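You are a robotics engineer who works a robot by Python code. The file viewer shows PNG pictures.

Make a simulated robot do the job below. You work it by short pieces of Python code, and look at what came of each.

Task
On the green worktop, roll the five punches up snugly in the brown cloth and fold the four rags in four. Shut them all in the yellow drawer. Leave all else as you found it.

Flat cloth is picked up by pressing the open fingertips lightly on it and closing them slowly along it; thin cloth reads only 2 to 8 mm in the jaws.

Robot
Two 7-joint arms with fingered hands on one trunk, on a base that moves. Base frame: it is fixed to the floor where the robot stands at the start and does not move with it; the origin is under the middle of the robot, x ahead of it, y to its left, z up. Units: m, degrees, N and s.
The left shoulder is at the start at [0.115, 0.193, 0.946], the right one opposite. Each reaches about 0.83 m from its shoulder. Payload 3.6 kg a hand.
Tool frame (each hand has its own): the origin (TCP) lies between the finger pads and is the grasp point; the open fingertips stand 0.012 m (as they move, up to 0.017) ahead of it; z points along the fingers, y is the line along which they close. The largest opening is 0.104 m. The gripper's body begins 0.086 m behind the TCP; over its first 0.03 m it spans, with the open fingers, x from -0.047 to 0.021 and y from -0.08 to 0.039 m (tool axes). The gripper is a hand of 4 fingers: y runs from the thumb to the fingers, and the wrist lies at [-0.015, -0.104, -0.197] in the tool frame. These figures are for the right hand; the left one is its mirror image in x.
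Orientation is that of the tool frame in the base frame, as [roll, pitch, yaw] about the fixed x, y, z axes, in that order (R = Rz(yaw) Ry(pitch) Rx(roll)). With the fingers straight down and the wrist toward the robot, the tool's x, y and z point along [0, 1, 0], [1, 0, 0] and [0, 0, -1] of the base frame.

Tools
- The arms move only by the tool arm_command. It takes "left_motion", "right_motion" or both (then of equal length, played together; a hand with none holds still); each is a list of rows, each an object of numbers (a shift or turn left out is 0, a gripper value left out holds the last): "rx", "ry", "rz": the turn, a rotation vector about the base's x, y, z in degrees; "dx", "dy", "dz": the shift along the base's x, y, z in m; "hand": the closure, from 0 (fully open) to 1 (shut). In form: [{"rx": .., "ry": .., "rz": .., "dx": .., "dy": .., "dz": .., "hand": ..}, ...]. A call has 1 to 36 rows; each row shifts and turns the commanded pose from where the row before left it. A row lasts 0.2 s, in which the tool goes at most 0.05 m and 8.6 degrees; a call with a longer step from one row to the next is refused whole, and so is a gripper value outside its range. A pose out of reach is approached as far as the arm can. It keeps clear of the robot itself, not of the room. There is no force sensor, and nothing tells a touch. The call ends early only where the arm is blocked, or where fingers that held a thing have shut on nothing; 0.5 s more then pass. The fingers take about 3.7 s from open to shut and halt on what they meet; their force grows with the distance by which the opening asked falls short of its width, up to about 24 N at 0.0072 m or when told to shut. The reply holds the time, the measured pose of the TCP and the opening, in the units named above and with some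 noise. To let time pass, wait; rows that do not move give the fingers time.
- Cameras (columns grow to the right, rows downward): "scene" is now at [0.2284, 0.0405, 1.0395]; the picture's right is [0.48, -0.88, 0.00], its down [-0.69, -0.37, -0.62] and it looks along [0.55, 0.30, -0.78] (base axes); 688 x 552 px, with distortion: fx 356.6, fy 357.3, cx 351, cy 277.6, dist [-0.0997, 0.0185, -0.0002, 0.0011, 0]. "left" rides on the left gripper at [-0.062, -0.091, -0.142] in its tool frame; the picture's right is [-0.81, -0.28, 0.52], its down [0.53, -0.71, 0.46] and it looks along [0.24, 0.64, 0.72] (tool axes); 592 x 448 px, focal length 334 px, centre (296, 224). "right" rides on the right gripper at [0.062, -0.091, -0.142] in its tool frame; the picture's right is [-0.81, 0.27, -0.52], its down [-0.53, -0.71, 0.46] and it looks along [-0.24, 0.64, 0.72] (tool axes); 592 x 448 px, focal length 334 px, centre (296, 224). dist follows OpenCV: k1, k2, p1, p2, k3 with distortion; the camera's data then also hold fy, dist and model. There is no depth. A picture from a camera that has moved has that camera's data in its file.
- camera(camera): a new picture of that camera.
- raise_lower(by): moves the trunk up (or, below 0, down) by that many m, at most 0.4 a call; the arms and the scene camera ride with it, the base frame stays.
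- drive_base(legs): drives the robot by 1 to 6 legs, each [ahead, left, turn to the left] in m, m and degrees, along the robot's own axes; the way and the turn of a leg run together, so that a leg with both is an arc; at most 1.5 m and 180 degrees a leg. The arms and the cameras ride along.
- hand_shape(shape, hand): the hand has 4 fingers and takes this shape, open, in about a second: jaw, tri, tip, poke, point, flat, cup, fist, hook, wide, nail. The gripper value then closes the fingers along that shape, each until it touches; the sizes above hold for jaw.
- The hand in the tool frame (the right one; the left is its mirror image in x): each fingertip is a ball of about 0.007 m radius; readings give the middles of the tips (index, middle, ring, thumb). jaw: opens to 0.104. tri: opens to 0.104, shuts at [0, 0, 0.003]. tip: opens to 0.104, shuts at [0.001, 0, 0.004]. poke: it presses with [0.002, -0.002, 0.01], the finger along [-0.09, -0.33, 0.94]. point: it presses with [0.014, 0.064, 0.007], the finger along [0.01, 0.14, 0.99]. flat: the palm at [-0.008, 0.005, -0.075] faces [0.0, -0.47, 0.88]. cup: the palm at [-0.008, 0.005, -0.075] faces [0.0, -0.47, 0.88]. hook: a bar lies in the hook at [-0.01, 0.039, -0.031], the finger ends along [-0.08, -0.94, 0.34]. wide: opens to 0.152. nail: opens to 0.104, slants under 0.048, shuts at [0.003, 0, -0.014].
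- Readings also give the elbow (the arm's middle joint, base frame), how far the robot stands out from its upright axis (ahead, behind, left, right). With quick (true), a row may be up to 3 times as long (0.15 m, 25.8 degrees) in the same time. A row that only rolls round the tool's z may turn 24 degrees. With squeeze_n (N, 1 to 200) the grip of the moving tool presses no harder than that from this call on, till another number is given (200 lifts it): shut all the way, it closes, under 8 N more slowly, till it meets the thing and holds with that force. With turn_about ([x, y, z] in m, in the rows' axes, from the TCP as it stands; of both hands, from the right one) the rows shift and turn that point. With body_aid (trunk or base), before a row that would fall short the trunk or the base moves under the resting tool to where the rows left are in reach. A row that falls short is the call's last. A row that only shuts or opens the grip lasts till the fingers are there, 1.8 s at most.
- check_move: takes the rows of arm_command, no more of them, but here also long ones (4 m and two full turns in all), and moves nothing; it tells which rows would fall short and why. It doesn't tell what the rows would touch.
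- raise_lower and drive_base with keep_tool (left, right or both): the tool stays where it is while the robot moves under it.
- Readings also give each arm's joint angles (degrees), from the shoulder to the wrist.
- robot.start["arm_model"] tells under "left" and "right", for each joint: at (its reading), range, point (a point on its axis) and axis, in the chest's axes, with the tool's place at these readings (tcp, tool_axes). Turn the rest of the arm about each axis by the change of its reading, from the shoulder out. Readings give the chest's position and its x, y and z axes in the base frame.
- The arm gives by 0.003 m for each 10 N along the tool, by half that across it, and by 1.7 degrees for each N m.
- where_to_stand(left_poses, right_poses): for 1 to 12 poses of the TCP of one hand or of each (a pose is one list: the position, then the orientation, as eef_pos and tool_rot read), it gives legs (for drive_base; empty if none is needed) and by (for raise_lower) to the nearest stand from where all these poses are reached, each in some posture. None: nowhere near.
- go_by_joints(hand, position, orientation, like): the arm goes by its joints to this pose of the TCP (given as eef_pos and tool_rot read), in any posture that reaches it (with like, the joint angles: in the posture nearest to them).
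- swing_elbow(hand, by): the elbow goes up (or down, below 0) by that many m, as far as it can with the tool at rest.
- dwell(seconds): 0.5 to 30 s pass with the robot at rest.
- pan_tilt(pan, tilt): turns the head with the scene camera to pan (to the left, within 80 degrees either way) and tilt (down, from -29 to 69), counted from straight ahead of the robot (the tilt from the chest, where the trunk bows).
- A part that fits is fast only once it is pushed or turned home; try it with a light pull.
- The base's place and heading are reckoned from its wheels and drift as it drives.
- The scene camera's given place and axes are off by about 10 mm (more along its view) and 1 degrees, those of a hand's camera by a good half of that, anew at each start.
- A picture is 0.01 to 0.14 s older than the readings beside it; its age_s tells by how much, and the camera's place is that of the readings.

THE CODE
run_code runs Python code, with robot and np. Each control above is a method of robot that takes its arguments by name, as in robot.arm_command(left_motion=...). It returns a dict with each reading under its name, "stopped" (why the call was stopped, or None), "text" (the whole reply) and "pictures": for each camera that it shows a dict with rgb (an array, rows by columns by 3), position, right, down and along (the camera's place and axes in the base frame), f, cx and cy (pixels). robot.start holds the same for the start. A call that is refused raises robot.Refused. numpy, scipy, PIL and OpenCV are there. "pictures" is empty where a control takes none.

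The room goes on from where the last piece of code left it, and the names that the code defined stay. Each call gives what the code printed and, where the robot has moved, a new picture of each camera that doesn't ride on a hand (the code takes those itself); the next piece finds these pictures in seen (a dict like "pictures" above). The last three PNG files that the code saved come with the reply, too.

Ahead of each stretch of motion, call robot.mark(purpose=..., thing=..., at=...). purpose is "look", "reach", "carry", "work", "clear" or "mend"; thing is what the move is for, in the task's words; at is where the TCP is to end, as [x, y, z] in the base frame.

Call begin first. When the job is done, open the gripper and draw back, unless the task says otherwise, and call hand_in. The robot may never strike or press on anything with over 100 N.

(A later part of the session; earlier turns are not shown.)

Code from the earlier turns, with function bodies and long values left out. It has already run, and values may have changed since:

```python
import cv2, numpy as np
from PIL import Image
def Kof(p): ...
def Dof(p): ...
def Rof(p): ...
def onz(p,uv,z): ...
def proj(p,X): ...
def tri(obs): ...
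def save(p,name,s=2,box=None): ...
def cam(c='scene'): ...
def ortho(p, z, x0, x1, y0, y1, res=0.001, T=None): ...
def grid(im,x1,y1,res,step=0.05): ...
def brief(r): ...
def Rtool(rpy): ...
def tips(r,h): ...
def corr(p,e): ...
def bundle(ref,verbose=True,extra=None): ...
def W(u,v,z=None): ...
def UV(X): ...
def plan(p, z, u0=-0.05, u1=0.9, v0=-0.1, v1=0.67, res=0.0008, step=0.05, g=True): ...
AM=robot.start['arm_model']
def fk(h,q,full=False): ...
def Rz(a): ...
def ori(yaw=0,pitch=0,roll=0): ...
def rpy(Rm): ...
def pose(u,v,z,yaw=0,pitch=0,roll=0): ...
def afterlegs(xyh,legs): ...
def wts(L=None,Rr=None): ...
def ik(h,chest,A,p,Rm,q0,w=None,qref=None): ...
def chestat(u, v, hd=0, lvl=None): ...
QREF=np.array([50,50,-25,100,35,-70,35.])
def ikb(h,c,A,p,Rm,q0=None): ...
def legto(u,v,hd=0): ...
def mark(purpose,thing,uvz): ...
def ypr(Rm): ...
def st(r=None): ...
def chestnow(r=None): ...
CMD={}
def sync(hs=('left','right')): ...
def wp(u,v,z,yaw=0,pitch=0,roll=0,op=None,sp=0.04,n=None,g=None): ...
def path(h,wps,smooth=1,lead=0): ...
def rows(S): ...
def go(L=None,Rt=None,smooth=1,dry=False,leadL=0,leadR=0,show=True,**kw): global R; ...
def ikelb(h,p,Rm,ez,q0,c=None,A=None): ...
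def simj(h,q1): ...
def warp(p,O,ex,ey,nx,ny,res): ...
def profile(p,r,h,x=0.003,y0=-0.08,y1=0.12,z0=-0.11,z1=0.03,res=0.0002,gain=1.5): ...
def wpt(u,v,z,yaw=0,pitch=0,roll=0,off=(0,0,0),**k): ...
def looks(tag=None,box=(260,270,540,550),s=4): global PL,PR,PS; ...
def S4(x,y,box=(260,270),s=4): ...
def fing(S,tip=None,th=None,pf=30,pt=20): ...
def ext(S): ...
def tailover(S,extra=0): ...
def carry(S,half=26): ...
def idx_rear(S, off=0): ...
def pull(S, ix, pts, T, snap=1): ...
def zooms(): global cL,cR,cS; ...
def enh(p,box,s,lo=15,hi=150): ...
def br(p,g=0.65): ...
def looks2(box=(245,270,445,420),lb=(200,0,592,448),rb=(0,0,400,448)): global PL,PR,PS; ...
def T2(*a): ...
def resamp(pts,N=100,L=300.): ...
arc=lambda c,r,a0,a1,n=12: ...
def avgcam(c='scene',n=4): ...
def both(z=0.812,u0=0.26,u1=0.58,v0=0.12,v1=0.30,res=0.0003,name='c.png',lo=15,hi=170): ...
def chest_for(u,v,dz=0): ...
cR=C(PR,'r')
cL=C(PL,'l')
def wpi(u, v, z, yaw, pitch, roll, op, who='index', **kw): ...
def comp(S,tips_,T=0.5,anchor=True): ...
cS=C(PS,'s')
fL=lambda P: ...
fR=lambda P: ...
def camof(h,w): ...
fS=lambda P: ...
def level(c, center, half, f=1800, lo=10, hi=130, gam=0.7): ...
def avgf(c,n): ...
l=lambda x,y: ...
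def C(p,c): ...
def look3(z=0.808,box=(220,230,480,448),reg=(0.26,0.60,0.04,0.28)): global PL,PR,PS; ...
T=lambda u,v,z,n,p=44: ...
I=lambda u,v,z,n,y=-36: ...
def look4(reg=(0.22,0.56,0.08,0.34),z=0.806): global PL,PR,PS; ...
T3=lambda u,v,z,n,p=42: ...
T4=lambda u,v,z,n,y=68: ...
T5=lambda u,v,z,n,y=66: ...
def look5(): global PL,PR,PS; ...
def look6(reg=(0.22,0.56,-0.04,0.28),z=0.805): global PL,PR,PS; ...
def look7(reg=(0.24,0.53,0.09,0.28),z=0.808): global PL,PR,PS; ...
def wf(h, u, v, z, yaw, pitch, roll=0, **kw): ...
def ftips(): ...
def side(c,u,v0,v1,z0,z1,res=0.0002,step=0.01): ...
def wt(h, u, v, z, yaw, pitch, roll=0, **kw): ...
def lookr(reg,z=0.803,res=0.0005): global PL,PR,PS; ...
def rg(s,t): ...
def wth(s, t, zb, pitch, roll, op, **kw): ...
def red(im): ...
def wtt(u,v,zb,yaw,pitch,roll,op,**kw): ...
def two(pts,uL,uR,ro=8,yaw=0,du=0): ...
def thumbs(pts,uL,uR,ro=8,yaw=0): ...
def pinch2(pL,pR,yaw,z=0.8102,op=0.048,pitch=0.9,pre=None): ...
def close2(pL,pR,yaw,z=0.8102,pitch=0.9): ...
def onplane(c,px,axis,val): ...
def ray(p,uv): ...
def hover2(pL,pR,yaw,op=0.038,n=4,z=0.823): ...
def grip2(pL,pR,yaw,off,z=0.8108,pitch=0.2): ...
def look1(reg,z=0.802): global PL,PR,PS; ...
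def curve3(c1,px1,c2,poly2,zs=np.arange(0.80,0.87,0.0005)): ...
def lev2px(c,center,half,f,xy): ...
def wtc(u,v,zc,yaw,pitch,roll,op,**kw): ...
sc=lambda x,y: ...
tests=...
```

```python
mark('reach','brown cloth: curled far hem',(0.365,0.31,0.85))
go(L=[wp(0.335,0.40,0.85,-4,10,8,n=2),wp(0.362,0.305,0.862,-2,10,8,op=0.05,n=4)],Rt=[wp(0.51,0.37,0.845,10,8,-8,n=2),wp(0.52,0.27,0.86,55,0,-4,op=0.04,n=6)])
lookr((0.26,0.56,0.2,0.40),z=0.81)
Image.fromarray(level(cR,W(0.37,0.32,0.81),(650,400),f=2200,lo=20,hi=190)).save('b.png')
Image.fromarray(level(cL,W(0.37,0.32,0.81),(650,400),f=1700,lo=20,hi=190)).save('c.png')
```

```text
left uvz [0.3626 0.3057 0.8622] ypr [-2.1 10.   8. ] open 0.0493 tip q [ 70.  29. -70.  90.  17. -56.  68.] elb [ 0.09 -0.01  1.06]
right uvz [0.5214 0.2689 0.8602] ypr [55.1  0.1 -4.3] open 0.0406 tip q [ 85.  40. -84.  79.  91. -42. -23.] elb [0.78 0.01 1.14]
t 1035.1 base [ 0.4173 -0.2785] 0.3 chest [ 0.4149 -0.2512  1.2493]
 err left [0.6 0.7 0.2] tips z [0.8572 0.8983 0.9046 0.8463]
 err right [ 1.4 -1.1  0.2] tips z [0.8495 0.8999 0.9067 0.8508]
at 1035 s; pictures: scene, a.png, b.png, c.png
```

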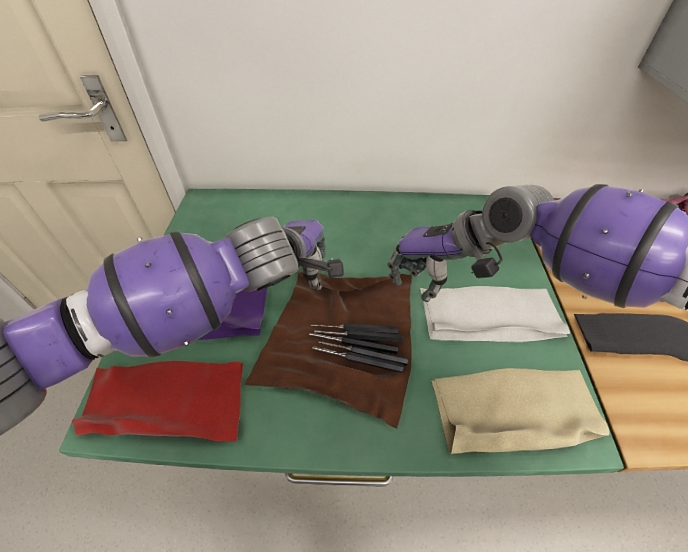

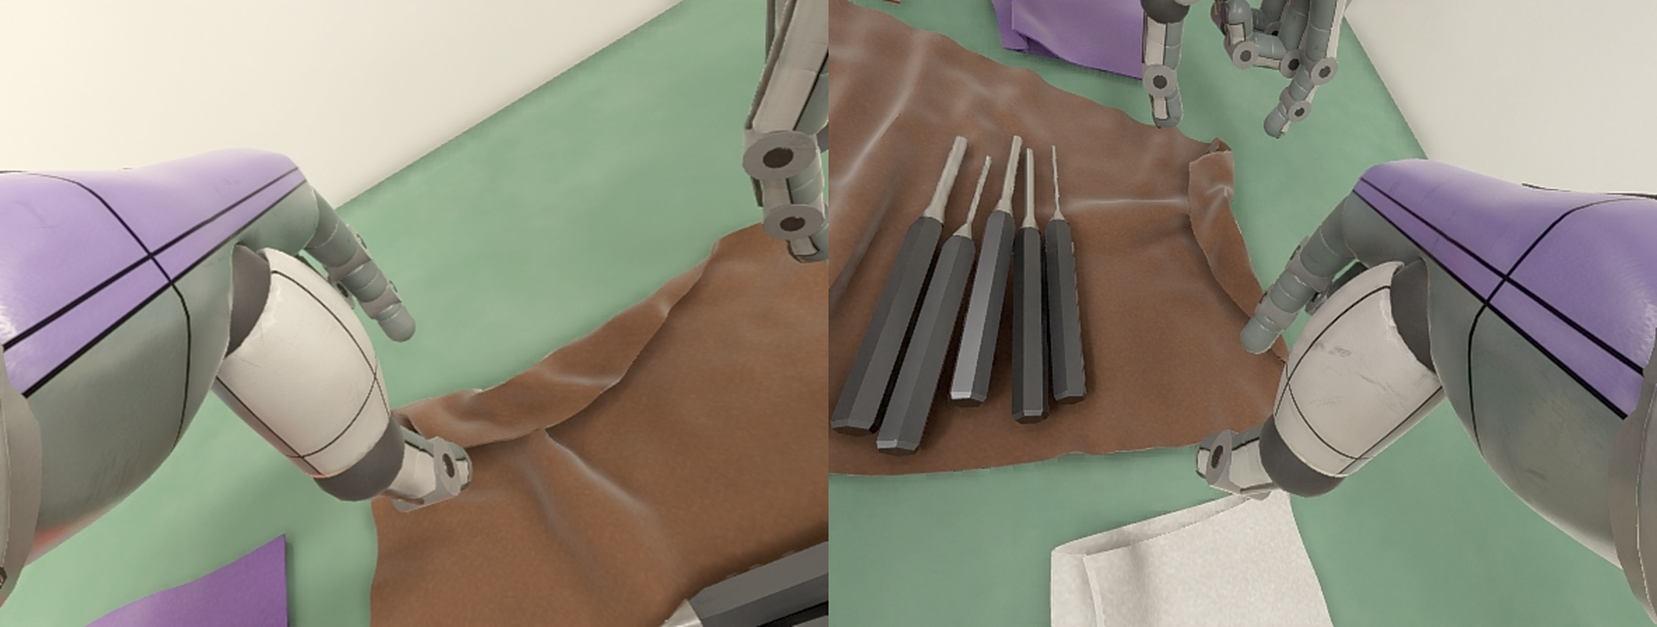

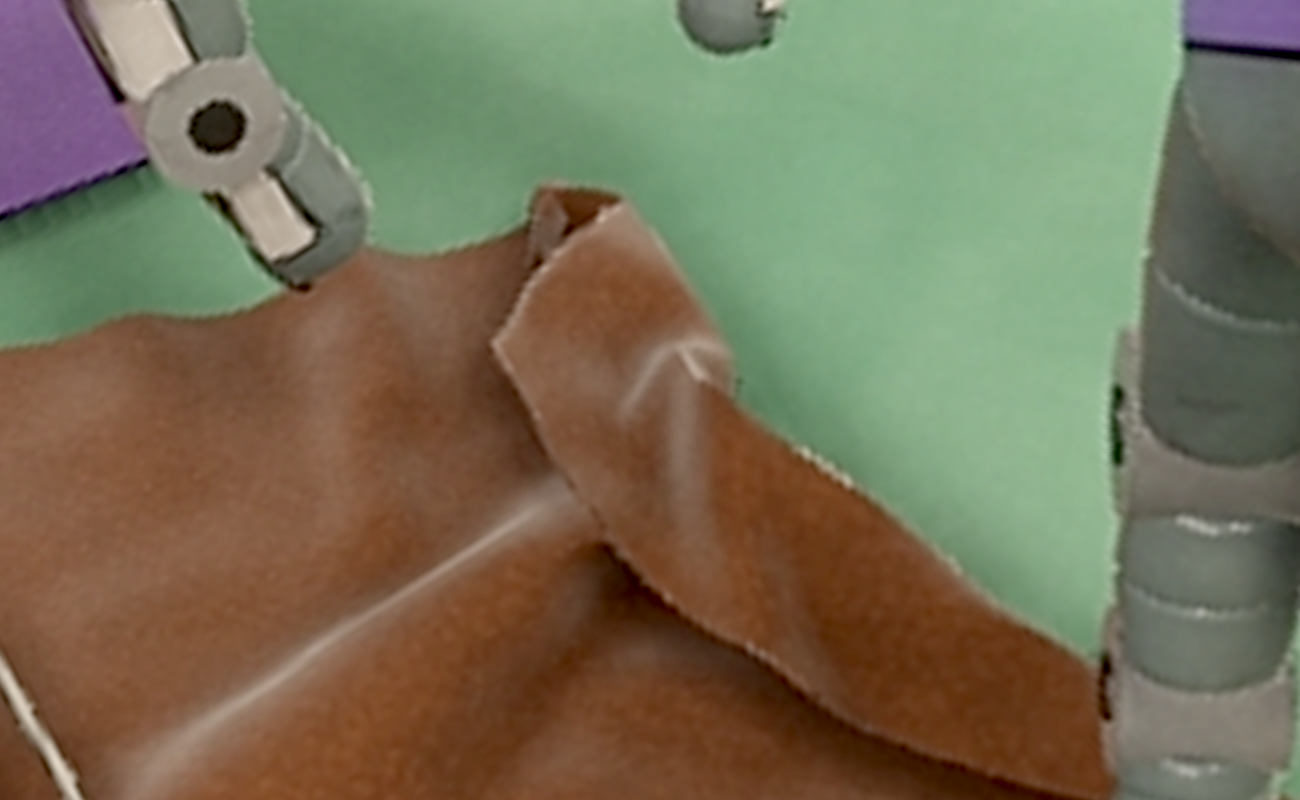

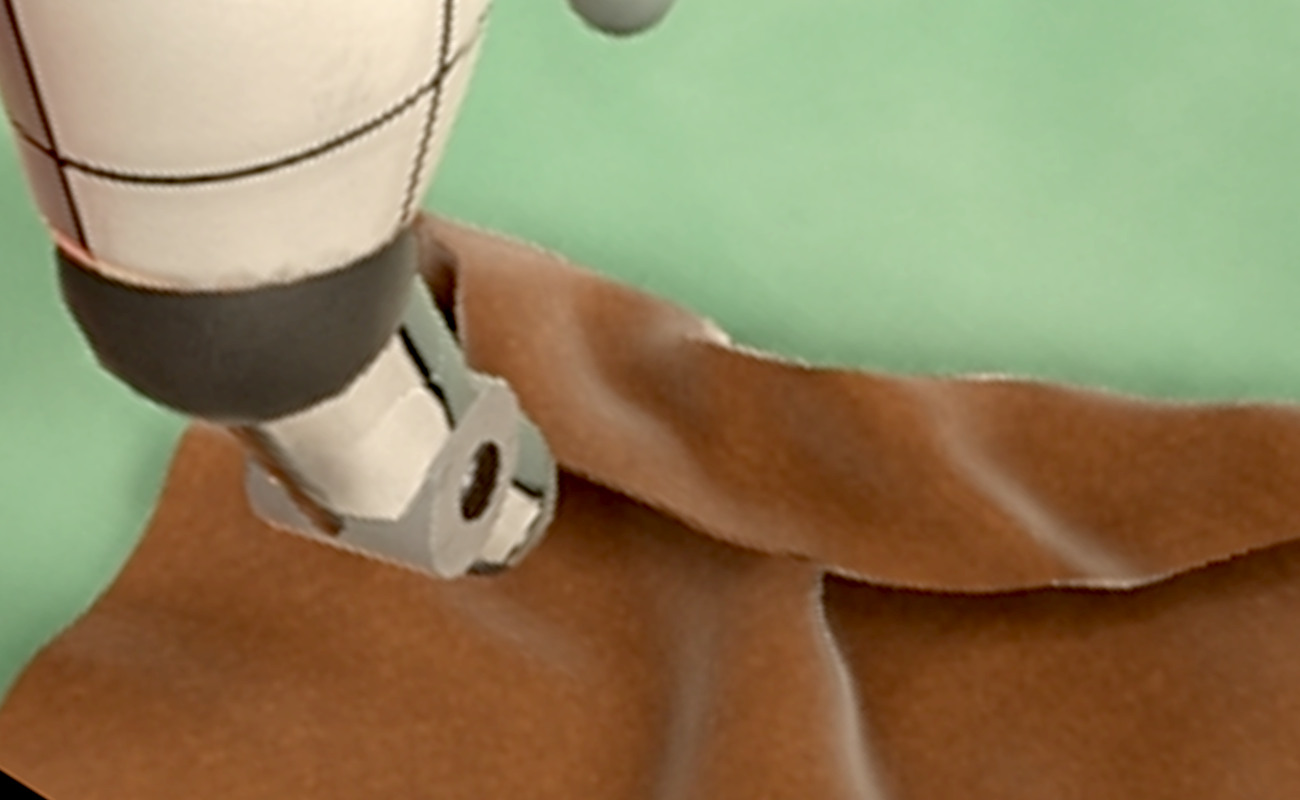

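```python
def unlevel(c,center,half,f,px):
    P_=np.array(c['position']);d=center-P_;d/=np.linalg.norm(d);r=np.cross(d,[0,0,1]);r/=np.linalg.norm(r);dn=np.cross(d,r)
    px=np.array(px,float).reshape(-1,2)-half
    return proj(c,P_+0.2*(d+px[:,:1]/f*r+px[:,1:]/f*dn))
ce=W(0.37,0.32,0.81)
hr=unlevel(cR,ce,(650,400),2200,[(625,205),(540,270),(497,345),(550,455),(607,545),(670,600),(750,650),(860,730),(980,770),(1100,795)])
hl=unlevel(cL,ce,(650,400),1700,[(460,260),(463,345),(480,420),(560,465),(700,530),(820,570),(950,590),(1130,585),(1295,540)])
for r in curve3(cR,hr,cL,hl): print(r)
hs=[proj(cS,W(u,v,0.805))[0] for u,v in [(0.338,0.318),(0.36,0.31),(0.39,0.301),(0.42,0.303),(0.44,0.31),(0.48,0.335)]]
for r in curve3(cR,hr[2:],cS,hs): print(r)
```

```text
(array([0.3421, 0.3356, 0.8225]), np.float64(7.5))
(array([0.3463, 0.3172, 0.8205]), np.float64(0.3))
(array([0.3592, 0.3014, 0.8215]), np.float64(0.1))
(array([0.3794, 0.2966, 0.8175]), np.float64(0.1))
(array([0.3953, 0.2947, 0.814 ]), np.float64(1.0))
(array([0.4   , 0.3015, 0.804 ]), np.float64(0.0))
(array([0.4229, 0.2967, 0.816 ]), np.float64(0.1))
(array([0.4348, 0.3049, 0.807 ]), np.float64(0.1))
(array([0.4492, 0.3113, 0.8085]), np.float64(0.2))
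(array([0.4571, 0.3245, 0.8025]), np.float64(8.9))
(array([0.3506, 0.3066, 0.814 ]), np.float64(0.1))
(array([0.3743, 0.2999, 0.8125]), np.float64(0.1))
(array([0.3912, 0.2975, 0.8095]), np.float64(0.0))
(array([0.4311, 0.2784, 0.841 ]), np.float64(0.0))
(array([0.4314, 0.2896, 0.827 ]), np.float64(0.0))
(array([0.43  , 0.3094, 0.8   ]), np.float64(0.4))
(array([0.4455, 0.3154, 0.8025]), np.float64(0.1))
(array([0.4604, 0.3201, 0.8085]), np.float64(0.1))
at 1035 s; pictures: none, as the robot has not moved
```

```python
go(L=[wtc(0.359,0.280,0.832,5,24,8,0.032,n=3),wtc(0.359,0.286,0.8118,8,28,8,0.032,n=3),wtc(0.355,0.310,0.8118,8,28,8,0.032,n=4)],squeeze_n=10)
ftips()
lookr((0.26,0.56,0.2,0.40),z=0.81)
Image.fromarray(level(cR,W(0.37,0.32,0.81),(650,400),f=2200,lo=20,hi=190)).save('b.png')
Image.fromarray(level(cL,W(0.37,0.32,0.81),(650,400),f=1400,lo=20,hi=190)).save('c.png')
```

```text
left uvz [0.3532 0.3298 0.8252] ypr [ 8.1 27.9  7.8] open 0.0325 tip q [ 58.  22. -68.  82. -22. -54.  91.] elb [ 0.13 -0.04  1.01]
right uvz [0.5211 0.2696 0.8599] ypr [55.   0.  -4.4] open 0.0406 tip q [ 85.  40. -84.  79.  91. -42. -23.] elb [0.78 0.01 1.14]
t 1037.4 base [ 0.4173 -0.2785] 0.3 chest [ 0.4149 -0.251   1.2494]
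 err left [ 1.3  1.4 -0.5] tips z [0.8251 0.8572 0.8605 0.8046]
left [[0.3508, 0.352, 0.8321], [0.3419, 0.3036, 0.8642], [0.325, 0.2953, 0.8675], [0.3558, 0.3112, 0.8116]]
right [[0.4983, 0.2846, 0.8561], [0.5303, 0.2779, 0.9066], [0.5434, 0.2893, 0.9133], [0.545, 0.253, 0.8576]]
at 1037 s; pictures: scene, a.png, b.png, c.png
```

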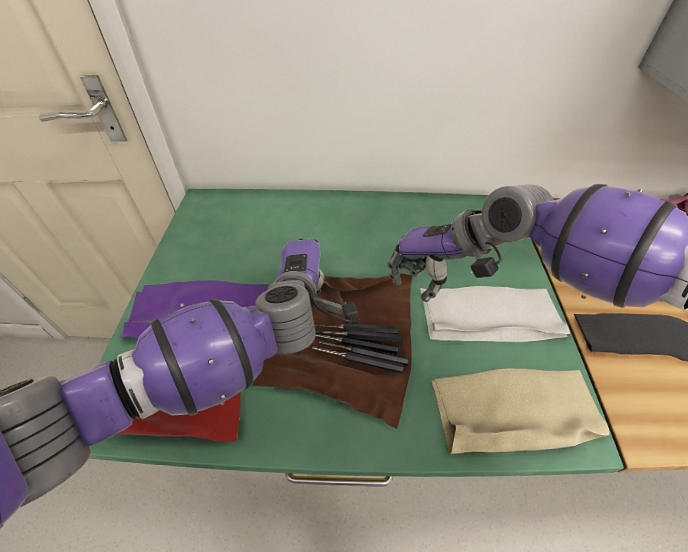

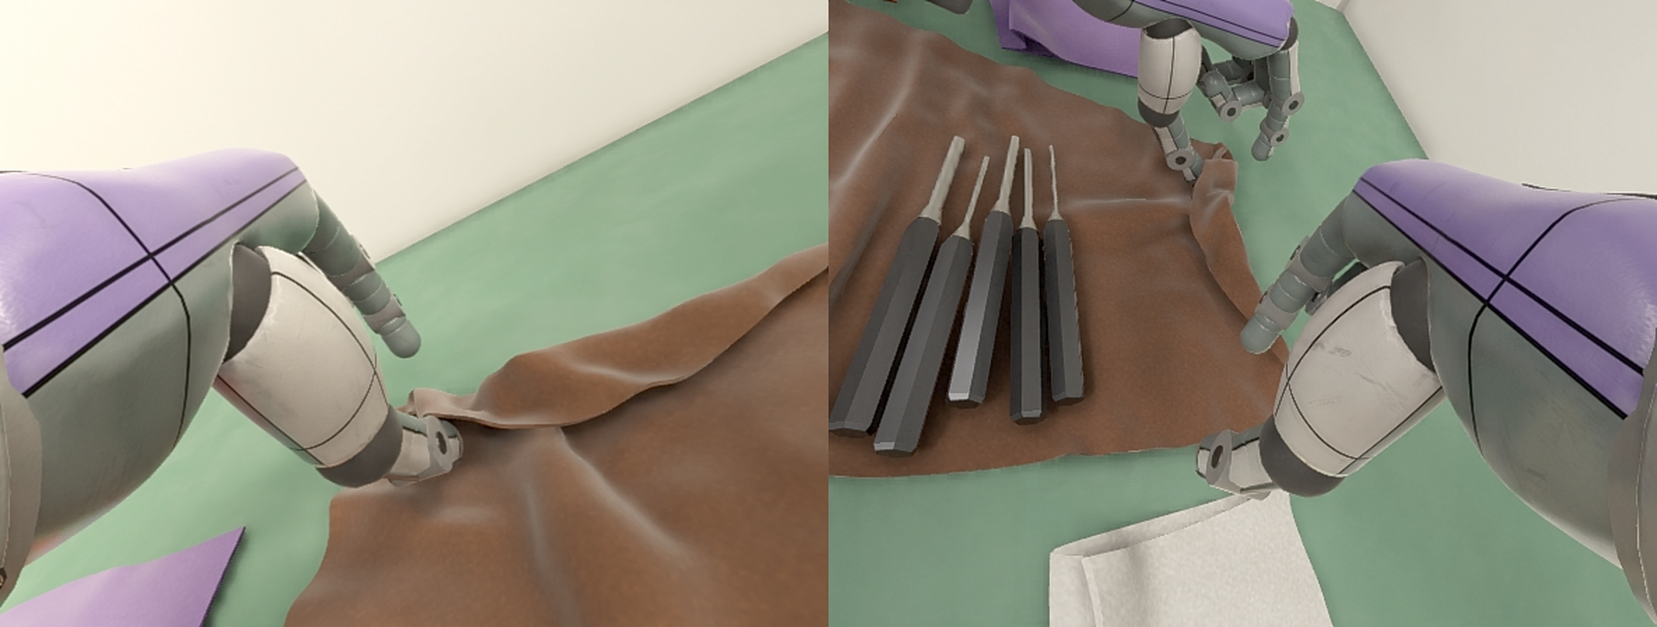

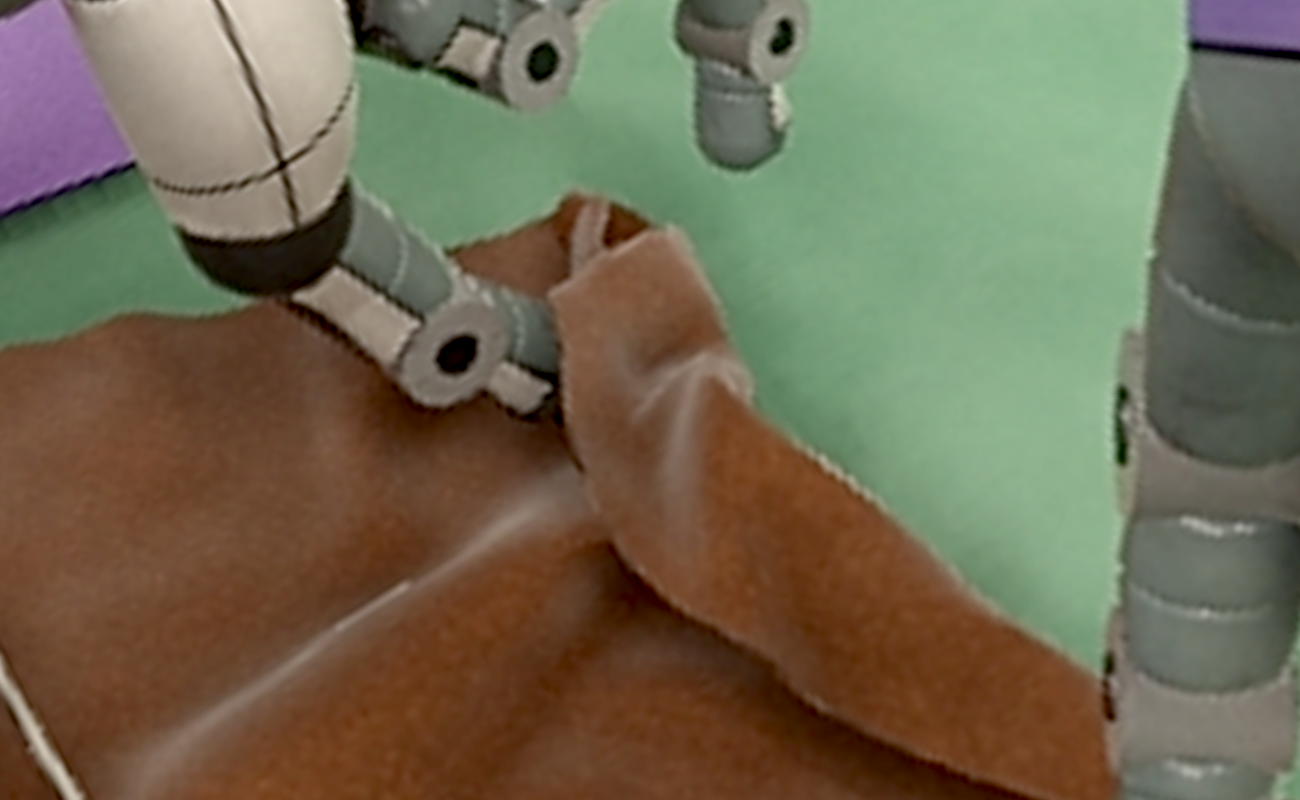

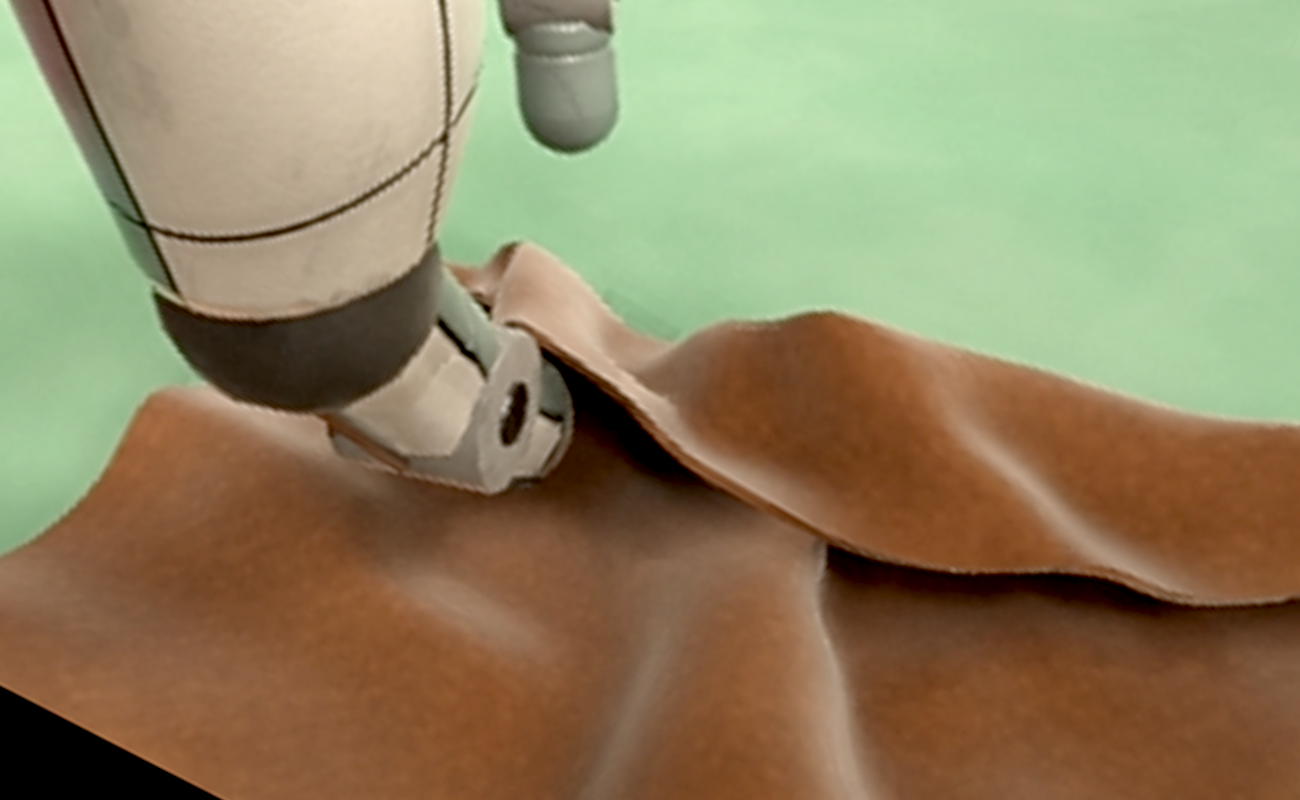

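```python
try: go(L=[wtc(0.354,0.314,0.8135,8,28,8,0.0,n=7),wtc(0.354,0.314,0.814,8,28,8,0.0,n=2)],smooth=0,squeeze_n=10)
except RuntimeError as e: print(e)
ftips()
mark('work','brown cloth: draw the far hem flat',(0.343,0.372,0.83))
go(L=[wp(0.35,0.332,0.852,4,16,8,n=3),wp(0.343,0.366,0.845,-4,-2,8,n=3)])
ftips()
lookr((0.22,0.6,0.02,0.46),z=0.805)
Image.fromarray(level(cR,W(0.35,0.34,0.82),(650,400),f=1900,lo=20,hi=190)).save('c.png')
```

```text
left uvz [0.3532 0.3199 0.8203] ypr [ 8.  28.   7.7] open 0.0046 tip q [ 58.  23. -69.  83. -23. -55.  92.] elb [ 0.12 -0.05  1.01]
right uvz [0.521  0.2695 0.86  ] ypr [55.   0.  -4.4] open 0.0406 tip q [ 85.  40. -84.  79.  91. -42. -23.] elb [0.78 0.01 1.14]
t 1039.7 base [ 0.4173 -0.2785] 0.3 chest [ 0.4148 -0.2512  1.2496]
 err left [ 0.3  1.4 -0. ] tips z [0.8148 0.8585 0.8619 0.8082]
left [[0.3541, 0.328, 0.8218], [0.3419, 0.2899, 0.8655], [0.325, 0.2814, 0.8689], [0.3558, 0.3151, 0.8152]]
right [[0.4982, 0.2845, 0.8562], [0.5302, 0.2778, 0.9067], [0.5433, 0.2892, 0.9134], [0.5449, 0.2529, 0.8577]]
left uvz [0.3435 0.3678 0.8451] ypr [-4.1 -2.2  8. ] open 0.0043 tip q [ 81.  19. -72.  59.  46. -49.  43.] elb [0.14 0.03 1.1 ]
right uvz [0.5209 0.2693 0.8602] ypr [55.   0.  -4.4] open 0.0406 tip q [ 85.  40. -84.  79.  91. -42. -23.] elb [0.78 0.01 1.13]
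t 1041.7 base [ 0.4173 -0.2785] 0.3 chest [ 0.4146 -0.2515  1.2493]
 err left [0.5 1.8 0.1] tips z [0.8347 0.8953 0.9    0.8363]
left [[0.3465, 0.374, 0.8417], [0.3271, 0.3689, 0.9023], [0.3089, 0.3684, 0.907], [0.3449, 0.3607, 0.8433]]
right [[0.498, 0.2843, 0.8564], [0.53, 0.2775, 0.9069], [0.5432, 0.2889, 0.9136], [0.5448, 0.2527, 0.8579]]
at 1042 s; pictures: scene, a.png, b.png, c.png
```

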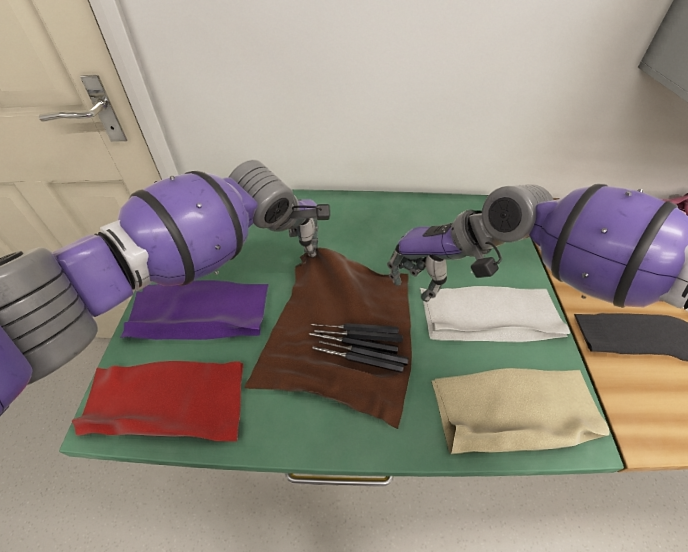

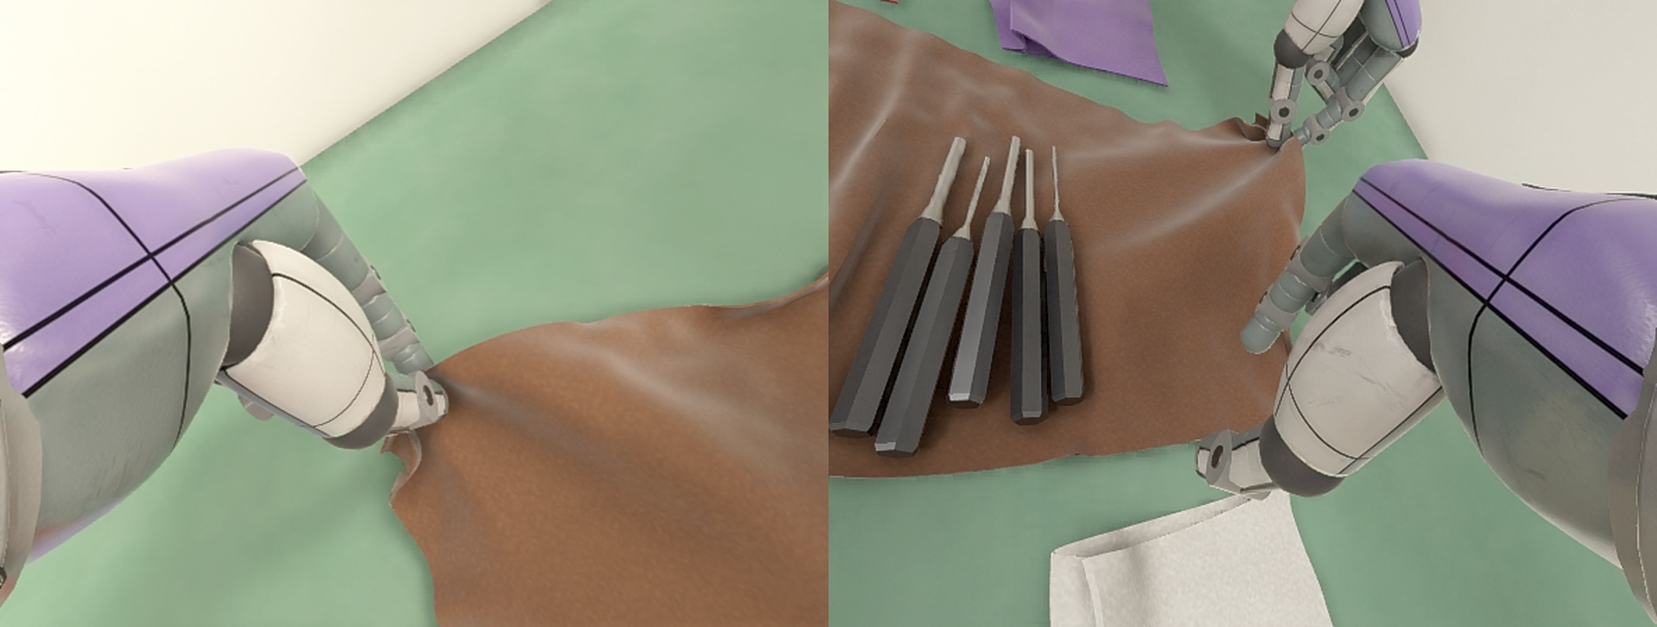

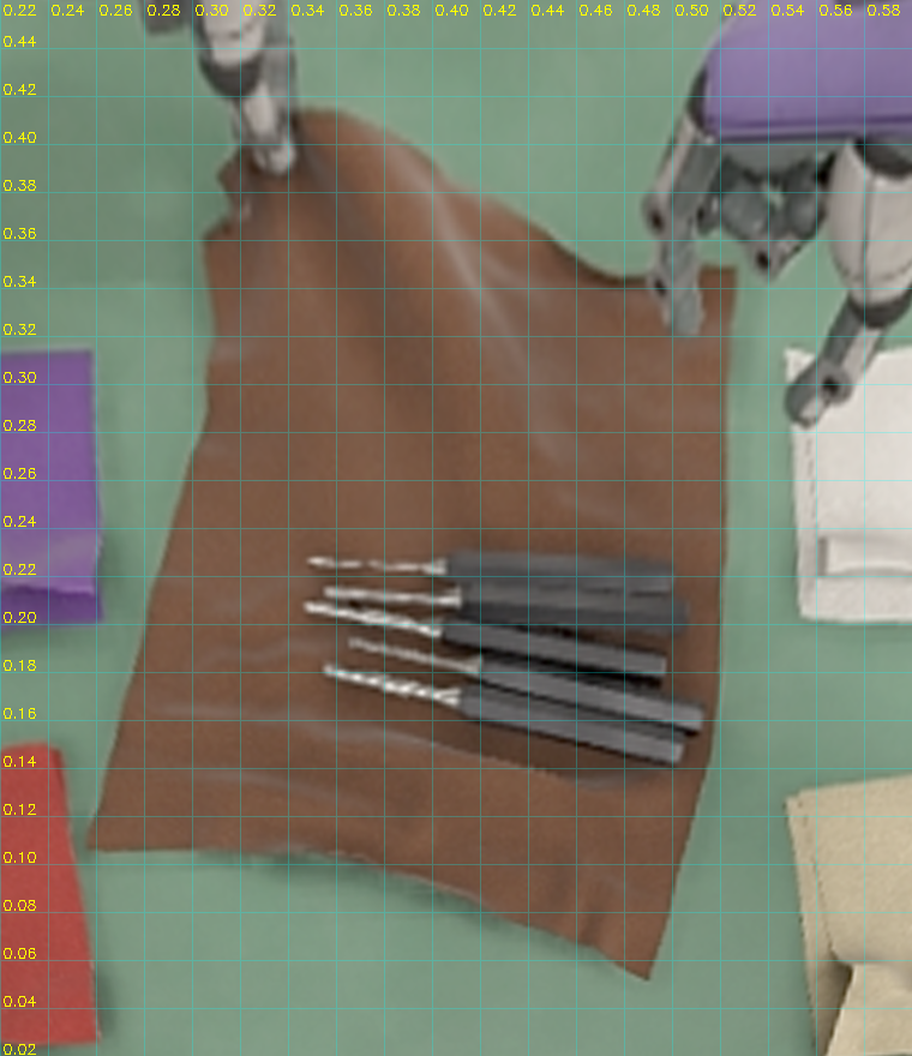

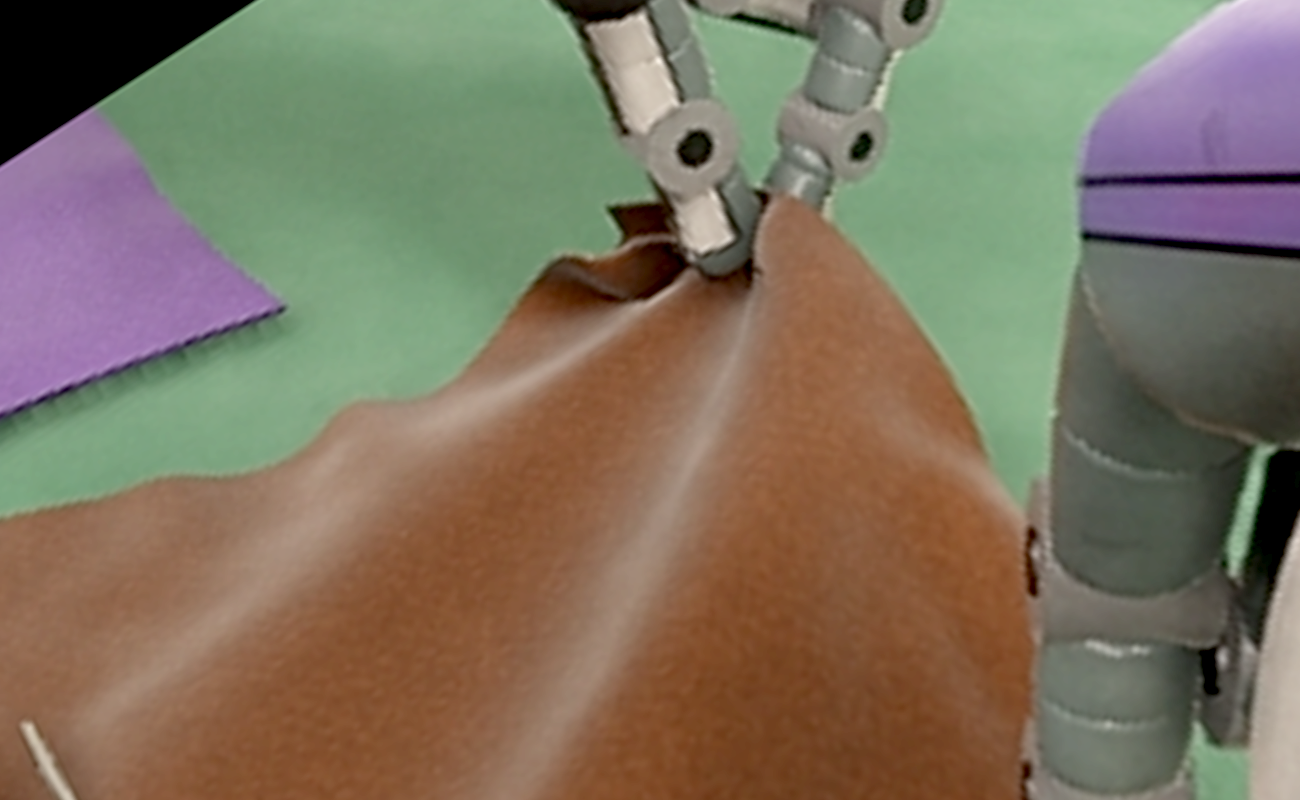

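```python
go(L=[wp(0.333,0.378,0.834,-6,-8,8,n=2),wp(0.340,0.383,0.8165,-6,-12,8,n=3)])
mark('clear','brown cloth',(0.34,0.39,0.85))
# index (under the hem) slides out to the far side, thumb stays on top
go(L=[wtc(0.3395,0.377,0.8135,-6,-6,8,0.022,n=4),wtc(0.339,0.377,0.845,-6,4,8,0.04,n=3),wp(0.32,0.33,0.875,-20,4,8,n=3)])
lookr((0.22,0.6,0.02,0.46),z=0.805)
```

```text
left uvz [0.3403 0.3836 0.818 ] ypr [ -6.2 -11.6   8. ] open 0.0041 tip q [ 87.  -1. -69.  13.  68. -46.   8.] elb [0.25 0.06 1.13]
right uvz [0.5212 0.2694 0.8599] ypr [55.   0.  -4.4] open 0.0406 tip q [ 85.  40. -84.  79.  91. -42. -23.] elb [0.78 0.01 1.13]
t 1043.3 base [ 0.4173 -0.2785] 0.3 chest [ 0.415  -0.2512  1.2492]
 err left [0.3 0.6 1.5] tips z [0.8066 0.8675 0.8724 0.8104]
left uvz [0.3197 0.3308 0.8757] ypr [-20.1   4.5   7.7] open 0.0383 tip q [ 80.  34. -75.  79.  53. -42.  31.] elb [0.07 0.   1.11]
right uvz [0.5211 0.2694 0.8598] ypr [55.   0.  -4.4] open 0.0406 tip q [ 85.  40. -84.  79.  91. -42. -23.] elb [0.78 0.01 1.13]
t 1046.5 base [ 0.4173 -0.2785] 0.3 chest [ 0.4148 -0.2511  1.2493]
 err left [-0.3  0.8  0.7] tips z [0.8669 0.9135 0.9193 0.8637]
at 1046 s; pictures: scene, a.png, b.png, c.png
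```

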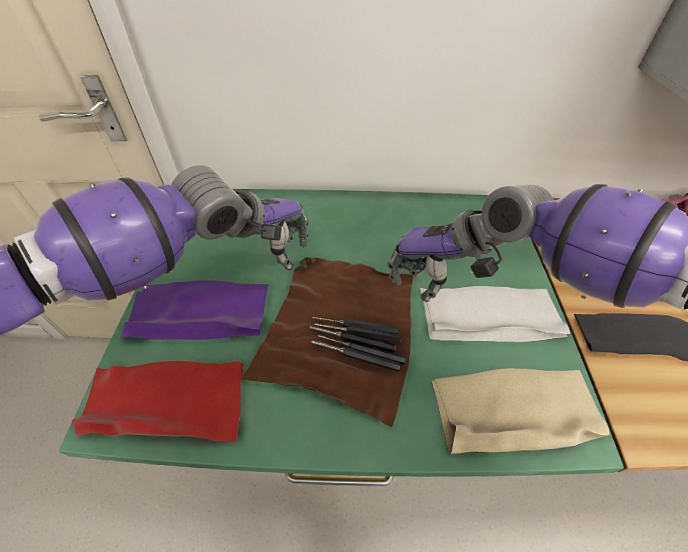

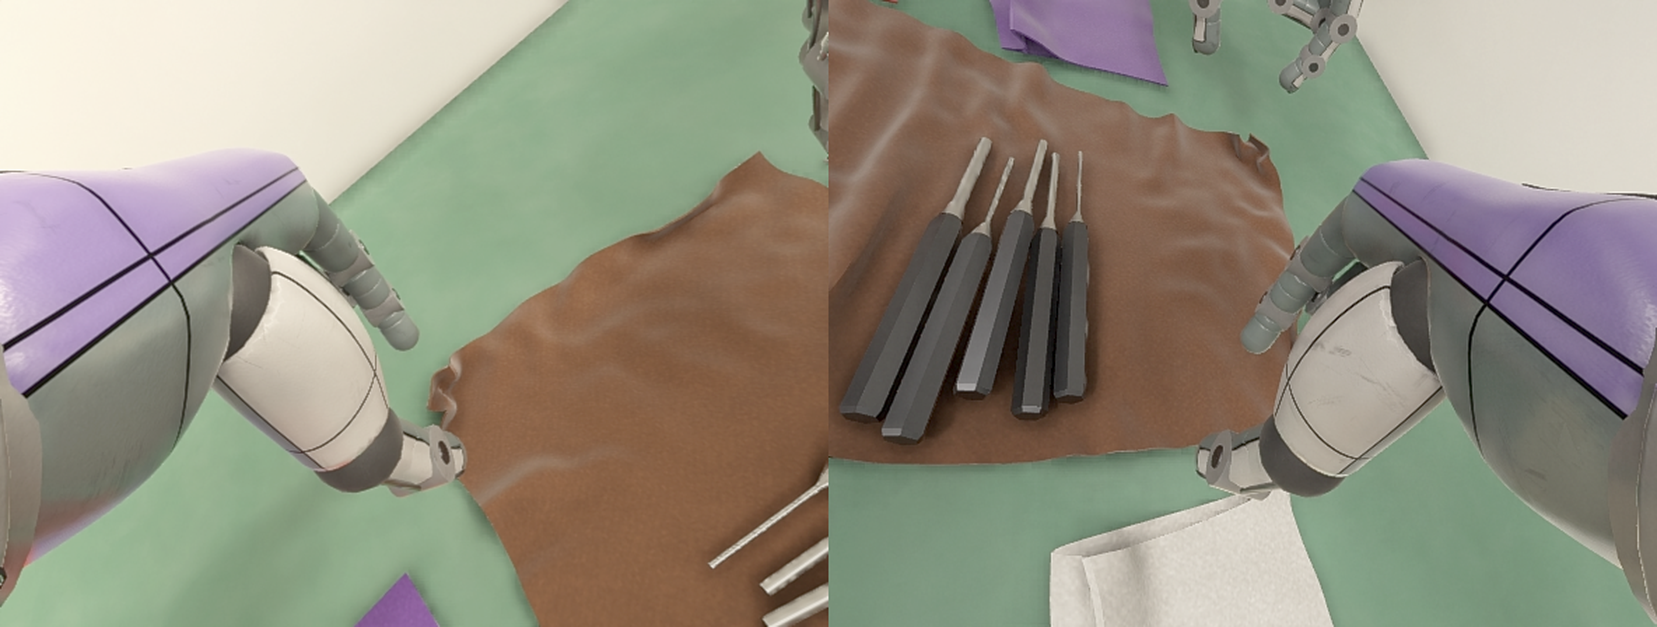

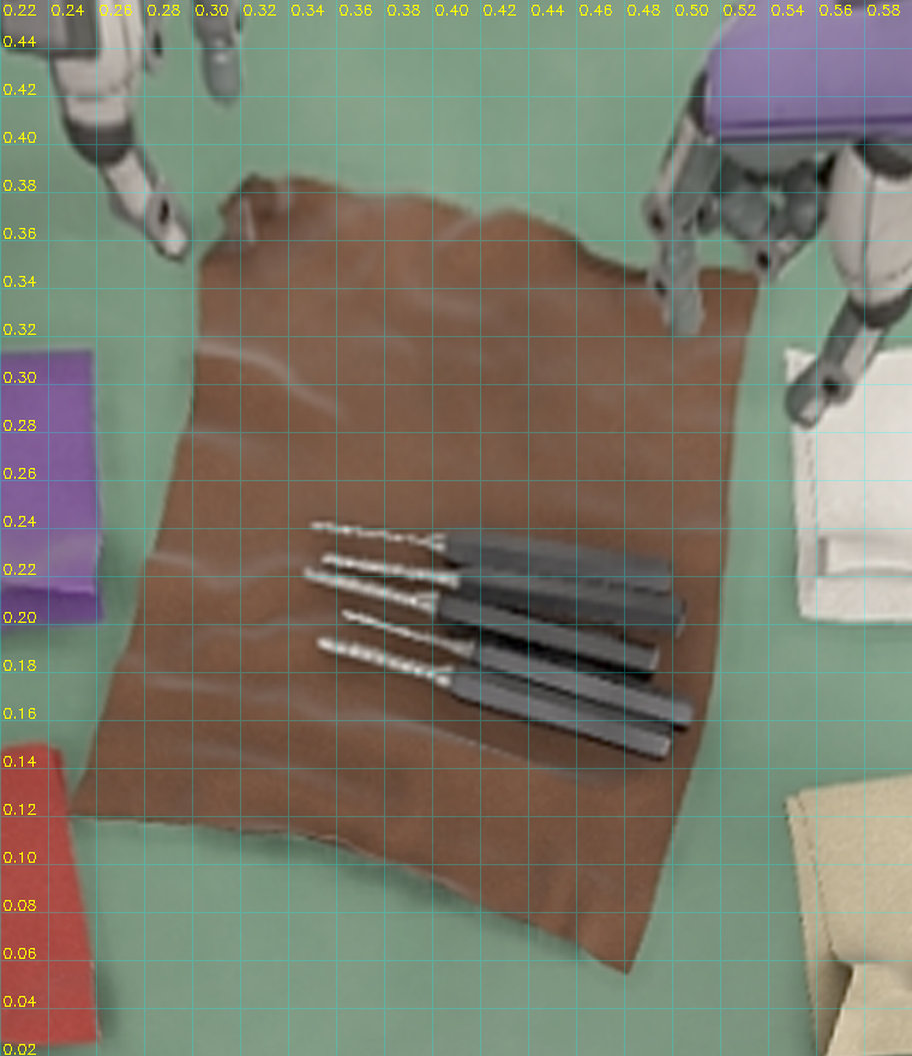

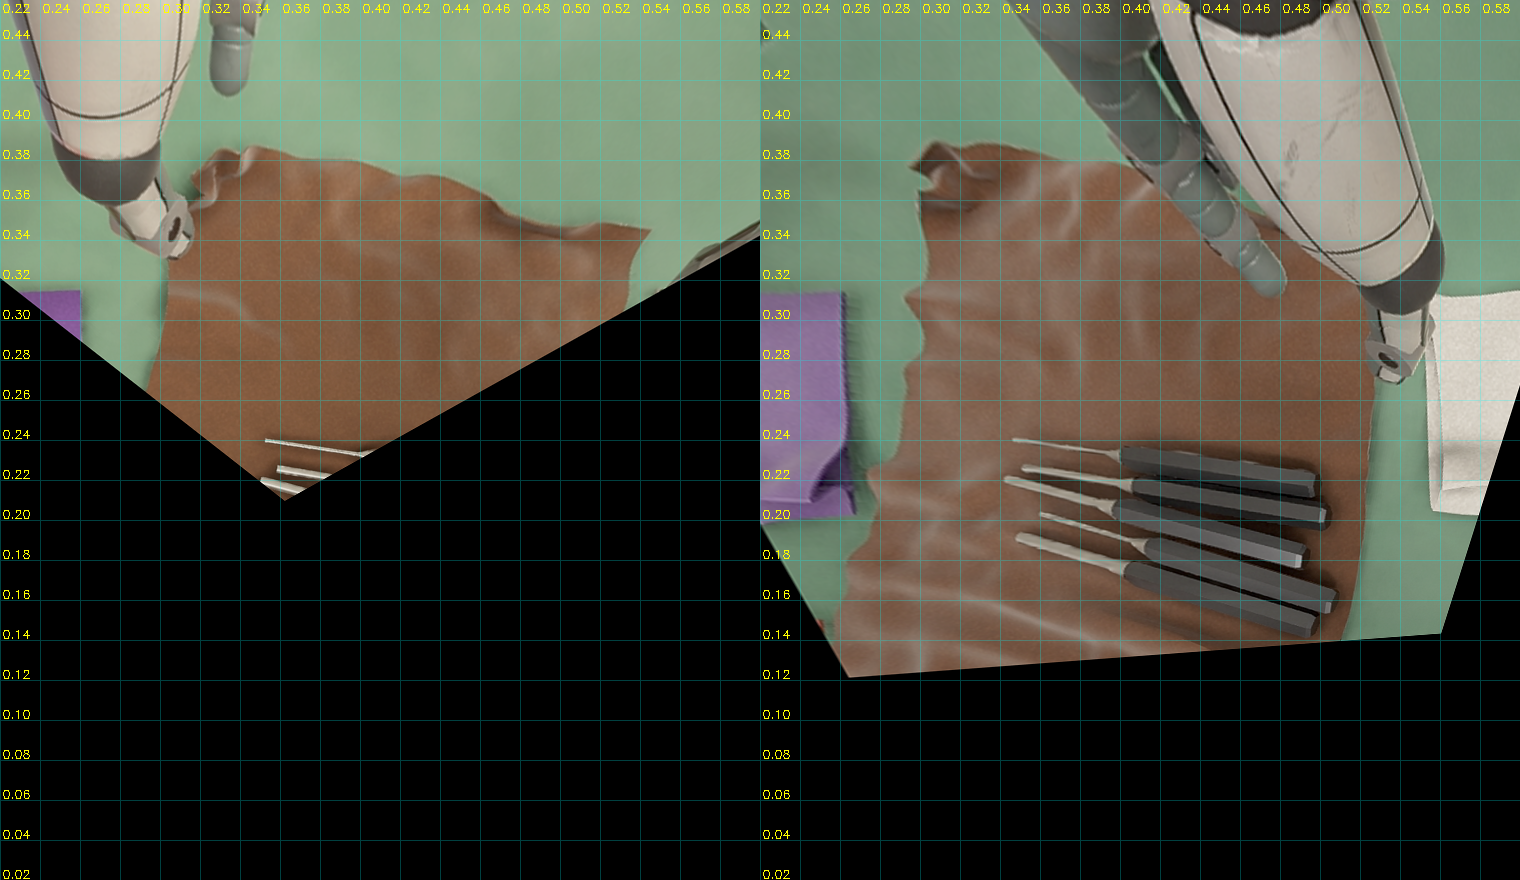

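```python
mark('work','brown cloth: square it',(0.318,0.076,0.818))
R=robot.hand_shape(shape='jaw',hand='left');sync(['left']);CMD['left'][2]=0
go(L=[wp(0.302,0.17,0.862,-6,-8,0,op=0.05,n=6),wp(0.297,0.112,0.835,0,-15,0,op=0.04,n=4),wp(0.297,0.112,0.835,0,-15,0,n=1)],
   Rt=[wp(0.56,0.20,0.875,90,0,0,n=8)])
ftips()
off=UV(R['left_eef_pos'])-UV(CMD['left'][0])
go(L=[wp(0.297,0.112,0.8185-off[2],0,-15,0,n=3),wp(0.297,0.112,0.8185-off[2],0,-15,0,n=1)],smooth=0);ftips()
go(L=[wp(0.320,0.074,0.8185-off[2],10,-15,0,n=6)]);ftips()
lookr((0.22,0.6,0.02,0.46),z=0.805)
```

```text
left uvz [0.2972 0.1124 0.8355] ypr [ -0.2 -14.8   0.2] open 0.0391 jaw q [ 68.  45. -78. 119.  34. -80.  73.] elb [ 0.02 -0.06  1.08]
right uvz [0.5612 0.1999 0.8755] ypr [90.1 -0.4 -0.3] open 0.0403 tip q [ 84.  48. -80.  85. 106. -58. -64.] elb [ 0.82 -0.02  1.14]
t 1050.8 base [ 0.4173 -0.2785] 0.3 chest [ 0.4149 -0.251   1.2493]
 err left [0.2 0.4 0.5] tips z [0.8183 0.8183 0.8212 0.8326]
 err right [ 1.2 -0.1  0.5] tips z [0.8645 0.916  0.9239 0.8664]
left [[0.3036, 0.1373, 0.8253], [0.2863, 0.1376, 0.8253], [0.2704, 0.1385, 0.8282], [0.2974, 0.0857, 0.8396]]
right [[0.534, 0.1994, 0.8715], [0.5637, 0.2086, 0.923], [0.5678, 0.2249, 0.9309], [0.5904, 0.2003, 0.8734]]
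left uvz [0.2973 0.1129 0.819 ] ypr [ -0.3 -14.7   0.2] open 0.0394 jaw q [ 67.  45. -80. 116.  32. -77.  74.] elb [ 0.02 -0.06  1.08]
right uvz [0.5612 0.1999 0.8757] ypr [90.1 -0.4 -0.2] open 0.0403 tip q [ 84.  48. -80.  85. 106. -58. -64.] elb [ 0.82 -0.02  1.14]
t 1051.9 base [ 0.4173 -0.2785] 0.3 chest [ 0.4148 -0.2512  1.2493]
 err left [0.3 0.9 1. ] tips z [0.8019 0.8018 0.8048 0.8157]
left [[0.3038, 0.1377, 0.8089], [0.2865, 0.1381, 0.8088], [0.2706, 0.1391, 0.8118], [0.2974, 0.0856, 0.8227]]
right [[0.534, 0.1994, 0.8717], [0.5637, 0.2085, 0.9232], [0.5678, 0.2249, 0.9312], [0.5904, 0.2003, 0.8736]]
left uvz [0.3203 0.0745 0.8198] ypr [ 10.1 -14.8   0.1] open 0.0394 jaw q [ 63.  41. -80. 122.  26. -89.  88.] elb [ 0.04 -0.06  1.06]
right uvz [0.5613 0.1997 0.8751] ypr [90.1 -0.4 -0.3] open 0.0403 tip q [ 84.  48. -80.  85. 106. -58. -64.] elb [ 0.82 -0.02  1.14]
t 1053.4 base [ 0.4173 -0.2785] 0.3 chest [ 0.4149 -0.2512  1.2492]
 err left [0.3 0.5 1.8] tips z [0.8022 0.8026 0.8056 0.8165]
left [[0.3218, 0.1003, 0.8092], [0.3052, 0.0973, 0.8096], [0.2894, 0.0954, 0.8126], [0.3253, 0.0476, 0.8235]]
right [[0.534, 0.1992, 0.8711], [0.5637, 0.2084, 0.9226], [0.5678, 0.2247, 0.9305], [0.5904, 0.2001, 0.873]]
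at 1053 s; pictures: scene, a.png, b.png, c.png
```

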